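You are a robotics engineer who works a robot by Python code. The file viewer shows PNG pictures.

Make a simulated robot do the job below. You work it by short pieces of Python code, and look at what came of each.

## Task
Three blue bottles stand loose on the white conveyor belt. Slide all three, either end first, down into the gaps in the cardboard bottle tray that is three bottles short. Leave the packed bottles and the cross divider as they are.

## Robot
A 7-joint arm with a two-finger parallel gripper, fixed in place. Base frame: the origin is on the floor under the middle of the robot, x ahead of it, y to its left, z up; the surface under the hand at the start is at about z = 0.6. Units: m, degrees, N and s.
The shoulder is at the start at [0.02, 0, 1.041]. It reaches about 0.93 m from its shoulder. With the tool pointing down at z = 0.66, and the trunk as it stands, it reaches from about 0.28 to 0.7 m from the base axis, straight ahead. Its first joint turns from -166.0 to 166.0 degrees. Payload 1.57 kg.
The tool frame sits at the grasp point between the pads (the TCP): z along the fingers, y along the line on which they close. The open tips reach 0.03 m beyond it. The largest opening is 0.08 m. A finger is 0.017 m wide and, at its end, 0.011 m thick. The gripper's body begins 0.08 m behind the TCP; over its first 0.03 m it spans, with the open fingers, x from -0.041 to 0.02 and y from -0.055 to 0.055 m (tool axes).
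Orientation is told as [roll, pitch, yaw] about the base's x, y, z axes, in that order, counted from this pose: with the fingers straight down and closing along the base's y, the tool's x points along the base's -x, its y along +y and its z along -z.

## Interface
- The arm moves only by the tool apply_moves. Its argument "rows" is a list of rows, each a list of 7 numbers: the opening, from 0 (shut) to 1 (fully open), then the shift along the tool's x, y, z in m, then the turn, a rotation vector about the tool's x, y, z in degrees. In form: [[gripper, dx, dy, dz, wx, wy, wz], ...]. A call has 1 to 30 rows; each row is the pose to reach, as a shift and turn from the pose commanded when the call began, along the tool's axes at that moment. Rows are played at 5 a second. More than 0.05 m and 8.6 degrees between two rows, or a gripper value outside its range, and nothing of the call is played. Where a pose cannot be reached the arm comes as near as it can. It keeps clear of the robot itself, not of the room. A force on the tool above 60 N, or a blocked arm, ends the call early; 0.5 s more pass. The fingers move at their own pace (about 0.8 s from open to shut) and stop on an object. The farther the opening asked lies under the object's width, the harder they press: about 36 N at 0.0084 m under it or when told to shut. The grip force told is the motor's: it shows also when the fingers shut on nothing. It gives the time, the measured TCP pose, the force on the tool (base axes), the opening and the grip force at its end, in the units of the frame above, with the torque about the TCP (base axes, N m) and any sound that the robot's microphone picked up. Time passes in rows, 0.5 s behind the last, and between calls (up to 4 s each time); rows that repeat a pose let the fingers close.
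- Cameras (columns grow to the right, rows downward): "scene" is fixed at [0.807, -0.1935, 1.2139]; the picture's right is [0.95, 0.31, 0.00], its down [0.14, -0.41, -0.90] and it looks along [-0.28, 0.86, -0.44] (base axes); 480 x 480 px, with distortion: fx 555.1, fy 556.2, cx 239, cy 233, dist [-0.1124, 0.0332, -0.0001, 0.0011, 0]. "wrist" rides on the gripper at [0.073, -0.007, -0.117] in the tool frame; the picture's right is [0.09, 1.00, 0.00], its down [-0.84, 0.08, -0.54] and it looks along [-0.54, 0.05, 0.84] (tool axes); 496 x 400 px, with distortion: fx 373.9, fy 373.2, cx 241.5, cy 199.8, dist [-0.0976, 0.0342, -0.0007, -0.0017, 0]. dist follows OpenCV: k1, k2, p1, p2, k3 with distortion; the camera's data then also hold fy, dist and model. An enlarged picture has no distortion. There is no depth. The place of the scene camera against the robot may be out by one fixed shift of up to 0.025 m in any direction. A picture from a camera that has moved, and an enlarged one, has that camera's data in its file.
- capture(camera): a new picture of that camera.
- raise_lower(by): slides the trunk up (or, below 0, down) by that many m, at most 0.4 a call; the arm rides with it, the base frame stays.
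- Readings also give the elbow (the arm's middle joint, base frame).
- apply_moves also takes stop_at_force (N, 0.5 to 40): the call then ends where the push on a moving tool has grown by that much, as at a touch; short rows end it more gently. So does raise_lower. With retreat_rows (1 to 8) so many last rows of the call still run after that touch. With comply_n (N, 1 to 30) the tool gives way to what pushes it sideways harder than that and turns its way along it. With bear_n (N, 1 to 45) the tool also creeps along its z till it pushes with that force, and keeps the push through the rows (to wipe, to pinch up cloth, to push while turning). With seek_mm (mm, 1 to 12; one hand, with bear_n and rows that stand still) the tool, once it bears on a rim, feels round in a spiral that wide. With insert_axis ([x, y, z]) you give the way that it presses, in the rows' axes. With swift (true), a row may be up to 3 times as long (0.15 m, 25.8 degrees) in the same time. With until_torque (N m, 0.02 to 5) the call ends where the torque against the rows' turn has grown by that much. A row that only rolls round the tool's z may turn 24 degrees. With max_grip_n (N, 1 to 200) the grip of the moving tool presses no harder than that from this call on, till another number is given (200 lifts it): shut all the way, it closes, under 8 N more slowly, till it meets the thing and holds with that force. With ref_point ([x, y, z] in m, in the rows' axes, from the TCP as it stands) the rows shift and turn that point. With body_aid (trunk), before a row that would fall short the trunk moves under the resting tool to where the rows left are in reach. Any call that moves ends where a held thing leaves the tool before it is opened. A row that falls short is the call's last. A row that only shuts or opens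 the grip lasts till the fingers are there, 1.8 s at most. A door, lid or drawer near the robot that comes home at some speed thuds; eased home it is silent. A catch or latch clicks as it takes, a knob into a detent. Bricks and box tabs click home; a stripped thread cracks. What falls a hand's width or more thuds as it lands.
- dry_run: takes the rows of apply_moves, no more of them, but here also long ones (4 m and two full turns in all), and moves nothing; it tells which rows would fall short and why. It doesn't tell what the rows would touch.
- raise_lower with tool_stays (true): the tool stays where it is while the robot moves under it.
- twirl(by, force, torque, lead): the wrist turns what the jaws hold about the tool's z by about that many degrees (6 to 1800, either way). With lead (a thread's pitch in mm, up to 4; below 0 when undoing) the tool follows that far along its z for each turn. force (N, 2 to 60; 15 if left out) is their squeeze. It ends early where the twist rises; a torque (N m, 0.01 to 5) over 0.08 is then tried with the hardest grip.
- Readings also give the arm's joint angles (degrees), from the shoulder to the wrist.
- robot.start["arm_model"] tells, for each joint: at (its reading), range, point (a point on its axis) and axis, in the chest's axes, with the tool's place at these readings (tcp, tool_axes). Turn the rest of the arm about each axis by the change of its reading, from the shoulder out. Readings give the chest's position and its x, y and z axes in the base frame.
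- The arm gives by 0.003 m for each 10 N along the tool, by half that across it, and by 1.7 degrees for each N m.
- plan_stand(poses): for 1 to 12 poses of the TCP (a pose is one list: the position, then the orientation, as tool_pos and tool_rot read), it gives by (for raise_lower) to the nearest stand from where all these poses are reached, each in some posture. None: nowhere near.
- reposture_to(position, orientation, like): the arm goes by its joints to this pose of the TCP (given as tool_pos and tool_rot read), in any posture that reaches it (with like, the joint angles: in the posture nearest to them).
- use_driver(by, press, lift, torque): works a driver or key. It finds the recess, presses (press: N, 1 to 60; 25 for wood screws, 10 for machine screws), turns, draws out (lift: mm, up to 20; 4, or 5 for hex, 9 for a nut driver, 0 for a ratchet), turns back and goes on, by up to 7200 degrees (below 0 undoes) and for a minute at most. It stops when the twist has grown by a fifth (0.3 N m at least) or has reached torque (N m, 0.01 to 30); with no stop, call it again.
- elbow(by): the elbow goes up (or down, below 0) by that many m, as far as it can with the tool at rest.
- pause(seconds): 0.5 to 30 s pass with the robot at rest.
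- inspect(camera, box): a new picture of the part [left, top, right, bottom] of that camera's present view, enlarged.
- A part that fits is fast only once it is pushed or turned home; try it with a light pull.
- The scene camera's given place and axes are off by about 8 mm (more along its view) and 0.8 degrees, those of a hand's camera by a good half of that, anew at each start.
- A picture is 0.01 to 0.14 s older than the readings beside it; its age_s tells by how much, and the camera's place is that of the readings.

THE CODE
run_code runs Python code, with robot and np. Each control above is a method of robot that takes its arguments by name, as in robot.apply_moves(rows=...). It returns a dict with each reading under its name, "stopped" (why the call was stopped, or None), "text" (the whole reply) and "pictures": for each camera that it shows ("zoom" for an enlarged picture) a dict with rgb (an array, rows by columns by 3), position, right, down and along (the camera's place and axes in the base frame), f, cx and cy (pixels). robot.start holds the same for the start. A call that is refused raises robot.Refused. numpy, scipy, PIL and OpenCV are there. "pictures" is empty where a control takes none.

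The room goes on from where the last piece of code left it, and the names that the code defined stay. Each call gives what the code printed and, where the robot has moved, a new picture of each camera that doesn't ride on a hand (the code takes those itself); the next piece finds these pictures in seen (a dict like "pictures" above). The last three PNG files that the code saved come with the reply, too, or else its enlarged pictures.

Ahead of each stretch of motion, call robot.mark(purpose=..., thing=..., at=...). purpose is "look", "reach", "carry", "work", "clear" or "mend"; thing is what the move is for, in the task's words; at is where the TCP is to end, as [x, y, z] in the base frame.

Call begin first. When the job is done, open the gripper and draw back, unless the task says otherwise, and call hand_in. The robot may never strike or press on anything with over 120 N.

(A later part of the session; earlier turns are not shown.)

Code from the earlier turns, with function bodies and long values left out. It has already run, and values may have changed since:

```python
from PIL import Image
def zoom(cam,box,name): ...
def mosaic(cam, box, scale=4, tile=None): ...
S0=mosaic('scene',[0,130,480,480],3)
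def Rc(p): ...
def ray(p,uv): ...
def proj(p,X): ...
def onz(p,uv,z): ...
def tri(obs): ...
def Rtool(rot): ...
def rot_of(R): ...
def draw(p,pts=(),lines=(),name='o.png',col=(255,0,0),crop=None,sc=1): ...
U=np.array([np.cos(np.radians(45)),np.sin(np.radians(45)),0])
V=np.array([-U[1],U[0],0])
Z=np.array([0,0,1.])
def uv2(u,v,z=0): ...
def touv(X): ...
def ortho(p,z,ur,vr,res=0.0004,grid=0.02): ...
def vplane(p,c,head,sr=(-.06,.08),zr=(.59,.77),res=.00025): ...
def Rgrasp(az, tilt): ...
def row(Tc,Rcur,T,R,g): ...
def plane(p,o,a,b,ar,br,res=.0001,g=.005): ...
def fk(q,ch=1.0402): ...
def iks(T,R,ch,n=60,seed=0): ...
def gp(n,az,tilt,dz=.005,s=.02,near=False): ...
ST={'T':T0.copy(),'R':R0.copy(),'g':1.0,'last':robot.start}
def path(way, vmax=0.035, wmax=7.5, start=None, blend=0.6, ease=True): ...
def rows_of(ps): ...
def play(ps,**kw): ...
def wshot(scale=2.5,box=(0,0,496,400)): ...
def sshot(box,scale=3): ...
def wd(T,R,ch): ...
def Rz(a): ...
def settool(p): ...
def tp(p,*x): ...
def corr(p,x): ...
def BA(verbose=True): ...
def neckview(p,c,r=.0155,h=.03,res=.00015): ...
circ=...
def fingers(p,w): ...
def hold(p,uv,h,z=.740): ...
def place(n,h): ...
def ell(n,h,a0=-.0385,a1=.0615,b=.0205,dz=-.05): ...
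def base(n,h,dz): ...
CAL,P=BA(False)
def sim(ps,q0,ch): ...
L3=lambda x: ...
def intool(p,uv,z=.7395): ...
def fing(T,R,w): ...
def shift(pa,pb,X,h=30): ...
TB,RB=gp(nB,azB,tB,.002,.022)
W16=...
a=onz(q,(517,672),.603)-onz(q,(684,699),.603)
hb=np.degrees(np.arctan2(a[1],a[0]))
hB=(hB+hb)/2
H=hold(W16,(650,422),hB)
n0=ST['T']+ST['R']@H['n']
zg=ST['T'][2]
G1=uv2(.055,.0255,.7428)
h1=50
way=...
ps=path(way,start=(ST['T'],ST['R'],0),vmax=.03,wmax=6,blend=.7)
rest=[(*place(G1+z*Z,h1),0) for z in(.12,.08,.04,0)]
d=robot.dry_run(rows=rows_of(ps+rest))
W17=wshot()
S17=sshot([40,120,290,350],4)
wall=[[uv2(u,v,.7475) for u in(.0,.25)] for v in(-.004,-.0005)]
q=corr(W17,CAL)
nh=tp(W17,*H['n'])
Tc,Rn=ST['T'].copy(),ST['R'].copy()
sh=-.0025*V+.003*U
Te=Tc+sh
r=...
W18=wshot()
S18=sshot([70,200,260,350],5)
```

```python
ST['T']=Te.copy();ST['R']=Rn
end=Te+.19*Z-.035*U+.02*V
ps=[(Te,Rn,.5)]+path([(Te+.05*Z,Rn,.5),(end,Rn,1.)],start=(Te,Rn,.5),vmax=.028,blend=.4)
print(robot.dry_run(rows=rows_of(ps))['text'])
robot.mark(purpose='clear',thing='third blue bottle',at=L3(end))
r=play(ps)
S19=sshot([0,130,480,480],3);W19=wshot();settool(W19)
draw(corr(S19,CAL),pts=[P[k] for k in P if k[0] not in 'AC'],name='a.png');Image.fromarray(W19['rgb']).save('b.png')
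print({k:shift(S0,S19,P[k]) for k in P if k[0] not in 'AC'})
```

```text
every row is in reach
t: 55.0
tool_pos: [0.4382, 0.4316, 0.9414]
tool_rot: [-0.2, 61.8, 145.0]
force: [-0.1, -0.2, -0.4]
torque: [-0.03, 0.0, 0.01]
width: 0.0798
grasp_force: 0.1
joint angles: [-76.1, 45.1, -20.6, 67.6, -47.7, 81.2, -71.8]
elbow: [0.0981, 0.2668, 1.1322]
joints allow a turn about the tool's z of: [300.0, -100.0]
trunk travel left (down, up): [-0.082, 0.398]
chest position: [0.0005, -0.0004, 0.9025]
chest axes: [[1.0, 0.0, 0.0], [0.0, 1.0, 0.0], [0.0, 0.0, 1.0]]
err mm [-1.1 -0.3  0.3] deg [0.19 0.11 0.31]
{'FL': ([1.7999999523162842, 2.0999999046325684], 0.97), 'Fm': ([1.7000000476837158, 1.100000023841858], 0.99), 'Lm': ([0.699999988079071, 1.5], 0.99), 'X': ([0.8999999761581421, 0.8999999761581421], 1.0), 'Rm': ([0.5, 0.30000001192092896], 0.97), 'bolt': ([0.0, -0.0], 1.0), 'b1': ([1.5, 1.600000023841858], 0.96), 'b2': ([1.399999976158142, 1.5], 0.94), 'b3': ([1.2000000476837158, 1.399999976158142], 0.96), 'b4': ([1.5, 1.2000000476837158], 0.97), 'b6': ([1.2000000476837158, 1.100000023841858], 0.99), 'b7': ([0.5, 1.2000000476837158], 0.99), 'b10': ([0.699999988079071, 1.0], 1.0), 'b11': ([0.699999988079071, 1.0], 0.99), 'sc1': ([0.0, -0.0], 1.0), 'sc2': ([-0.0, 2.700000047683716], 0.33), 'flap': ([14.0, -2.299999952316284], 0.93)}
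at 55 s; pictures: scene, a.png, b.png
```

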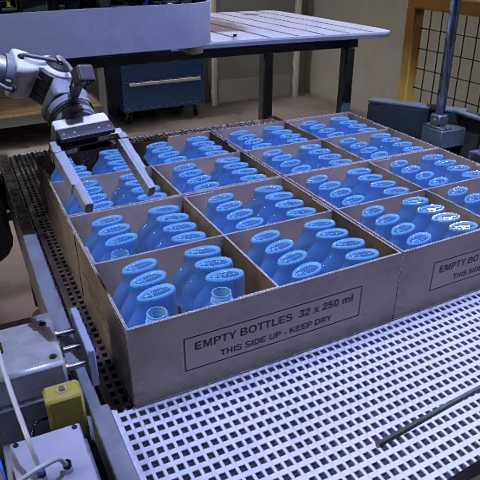

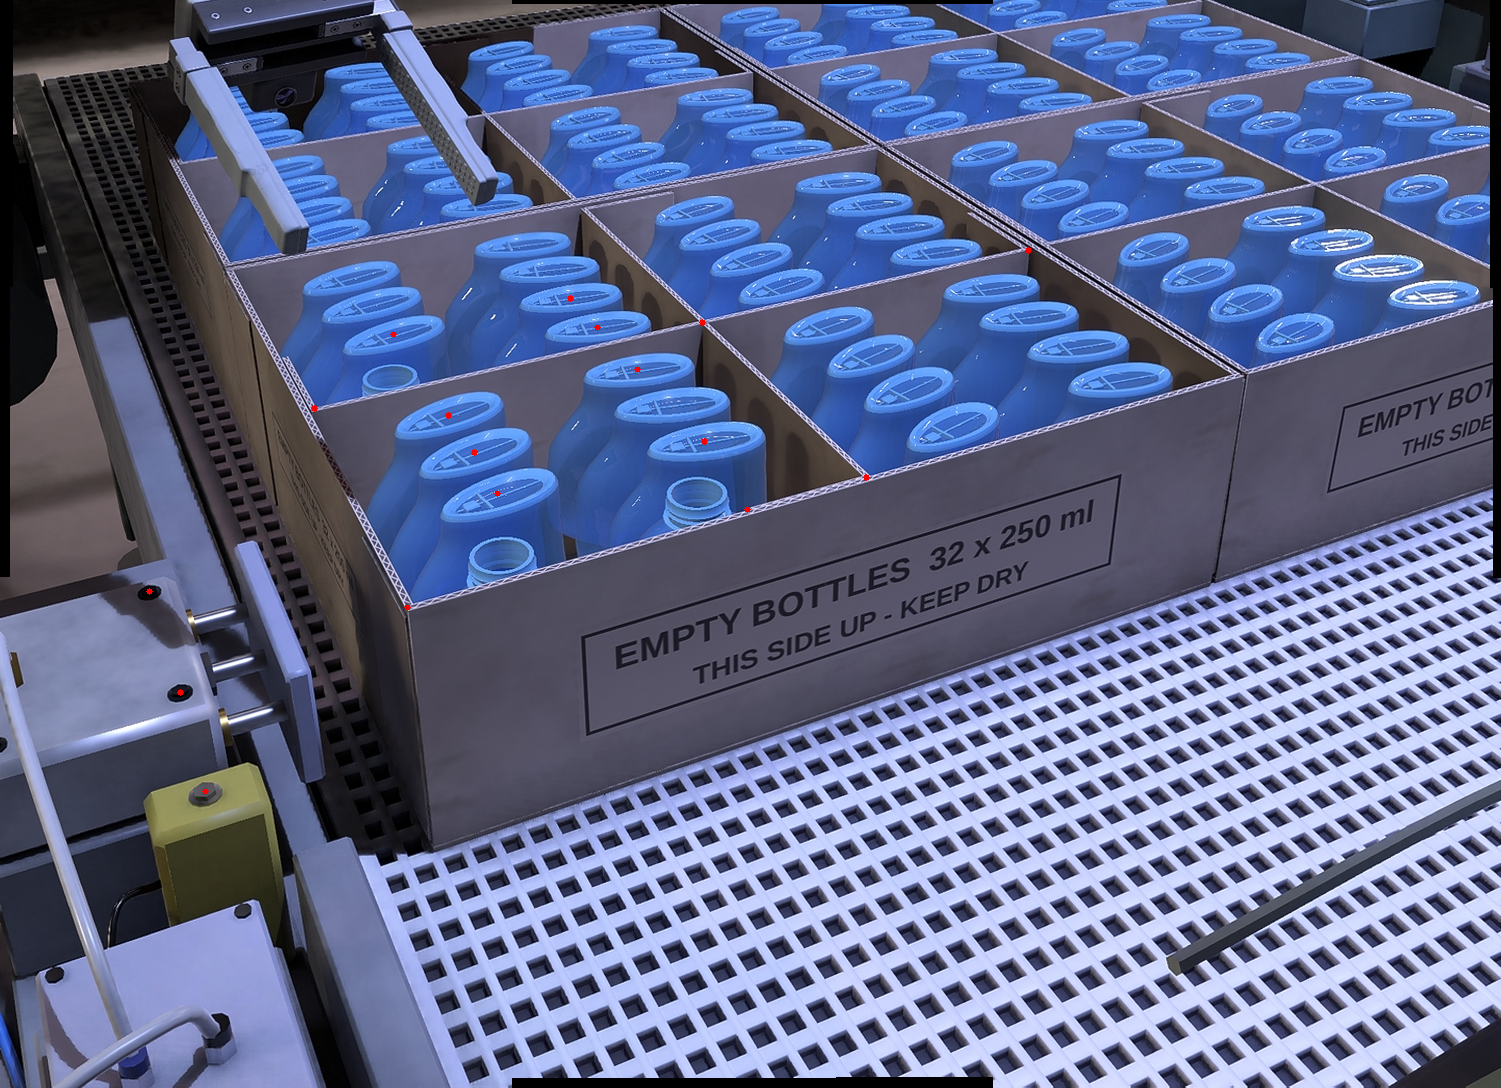

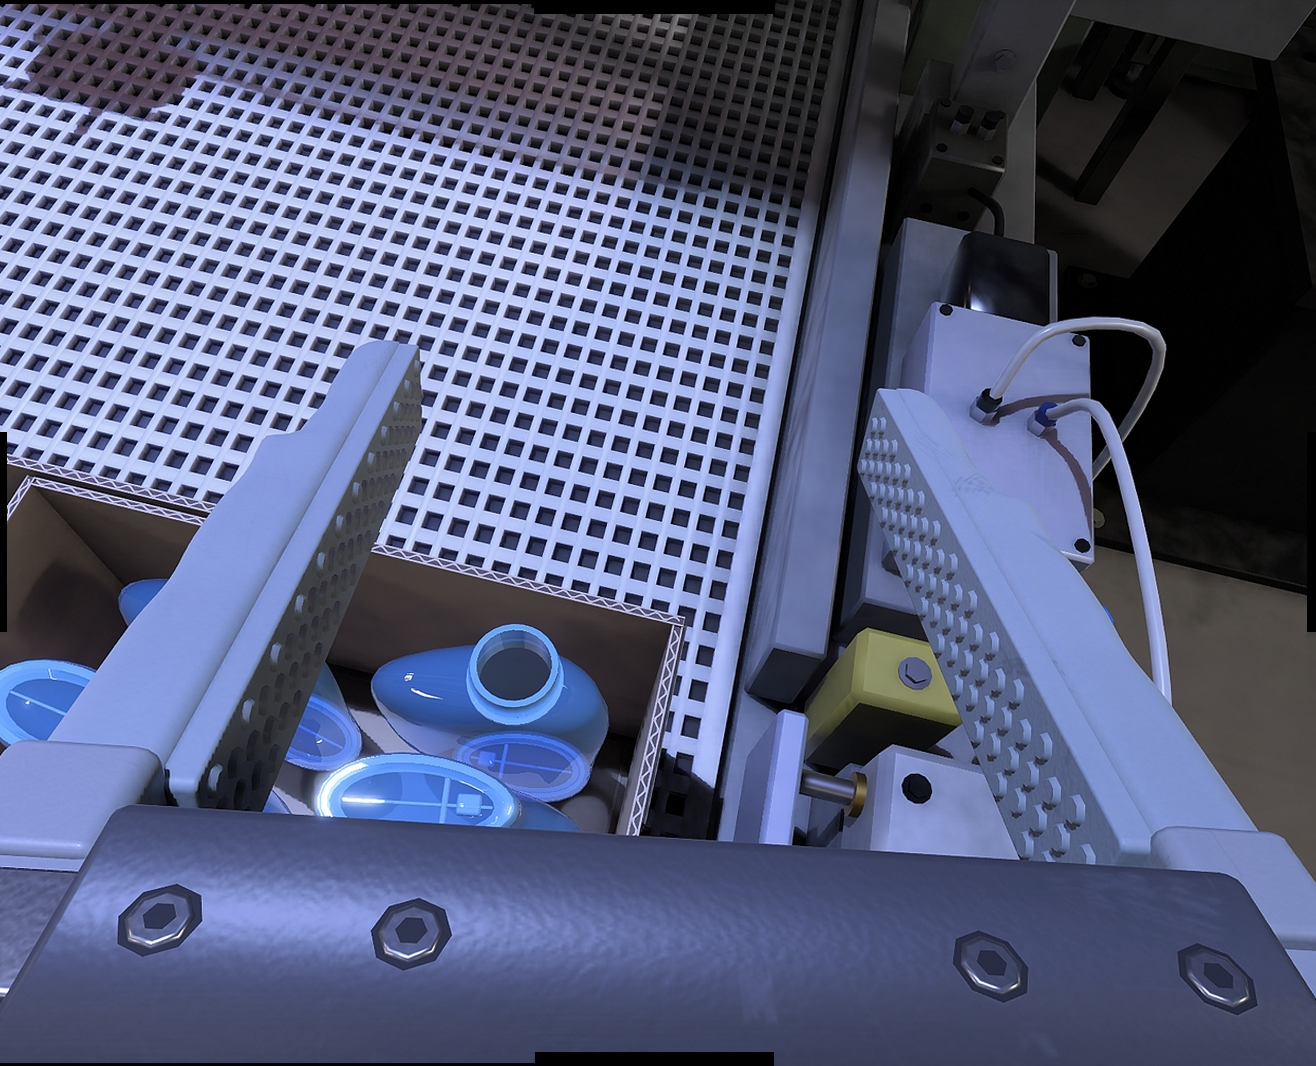

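Request:
hand_in()

```text
Handed in.
```

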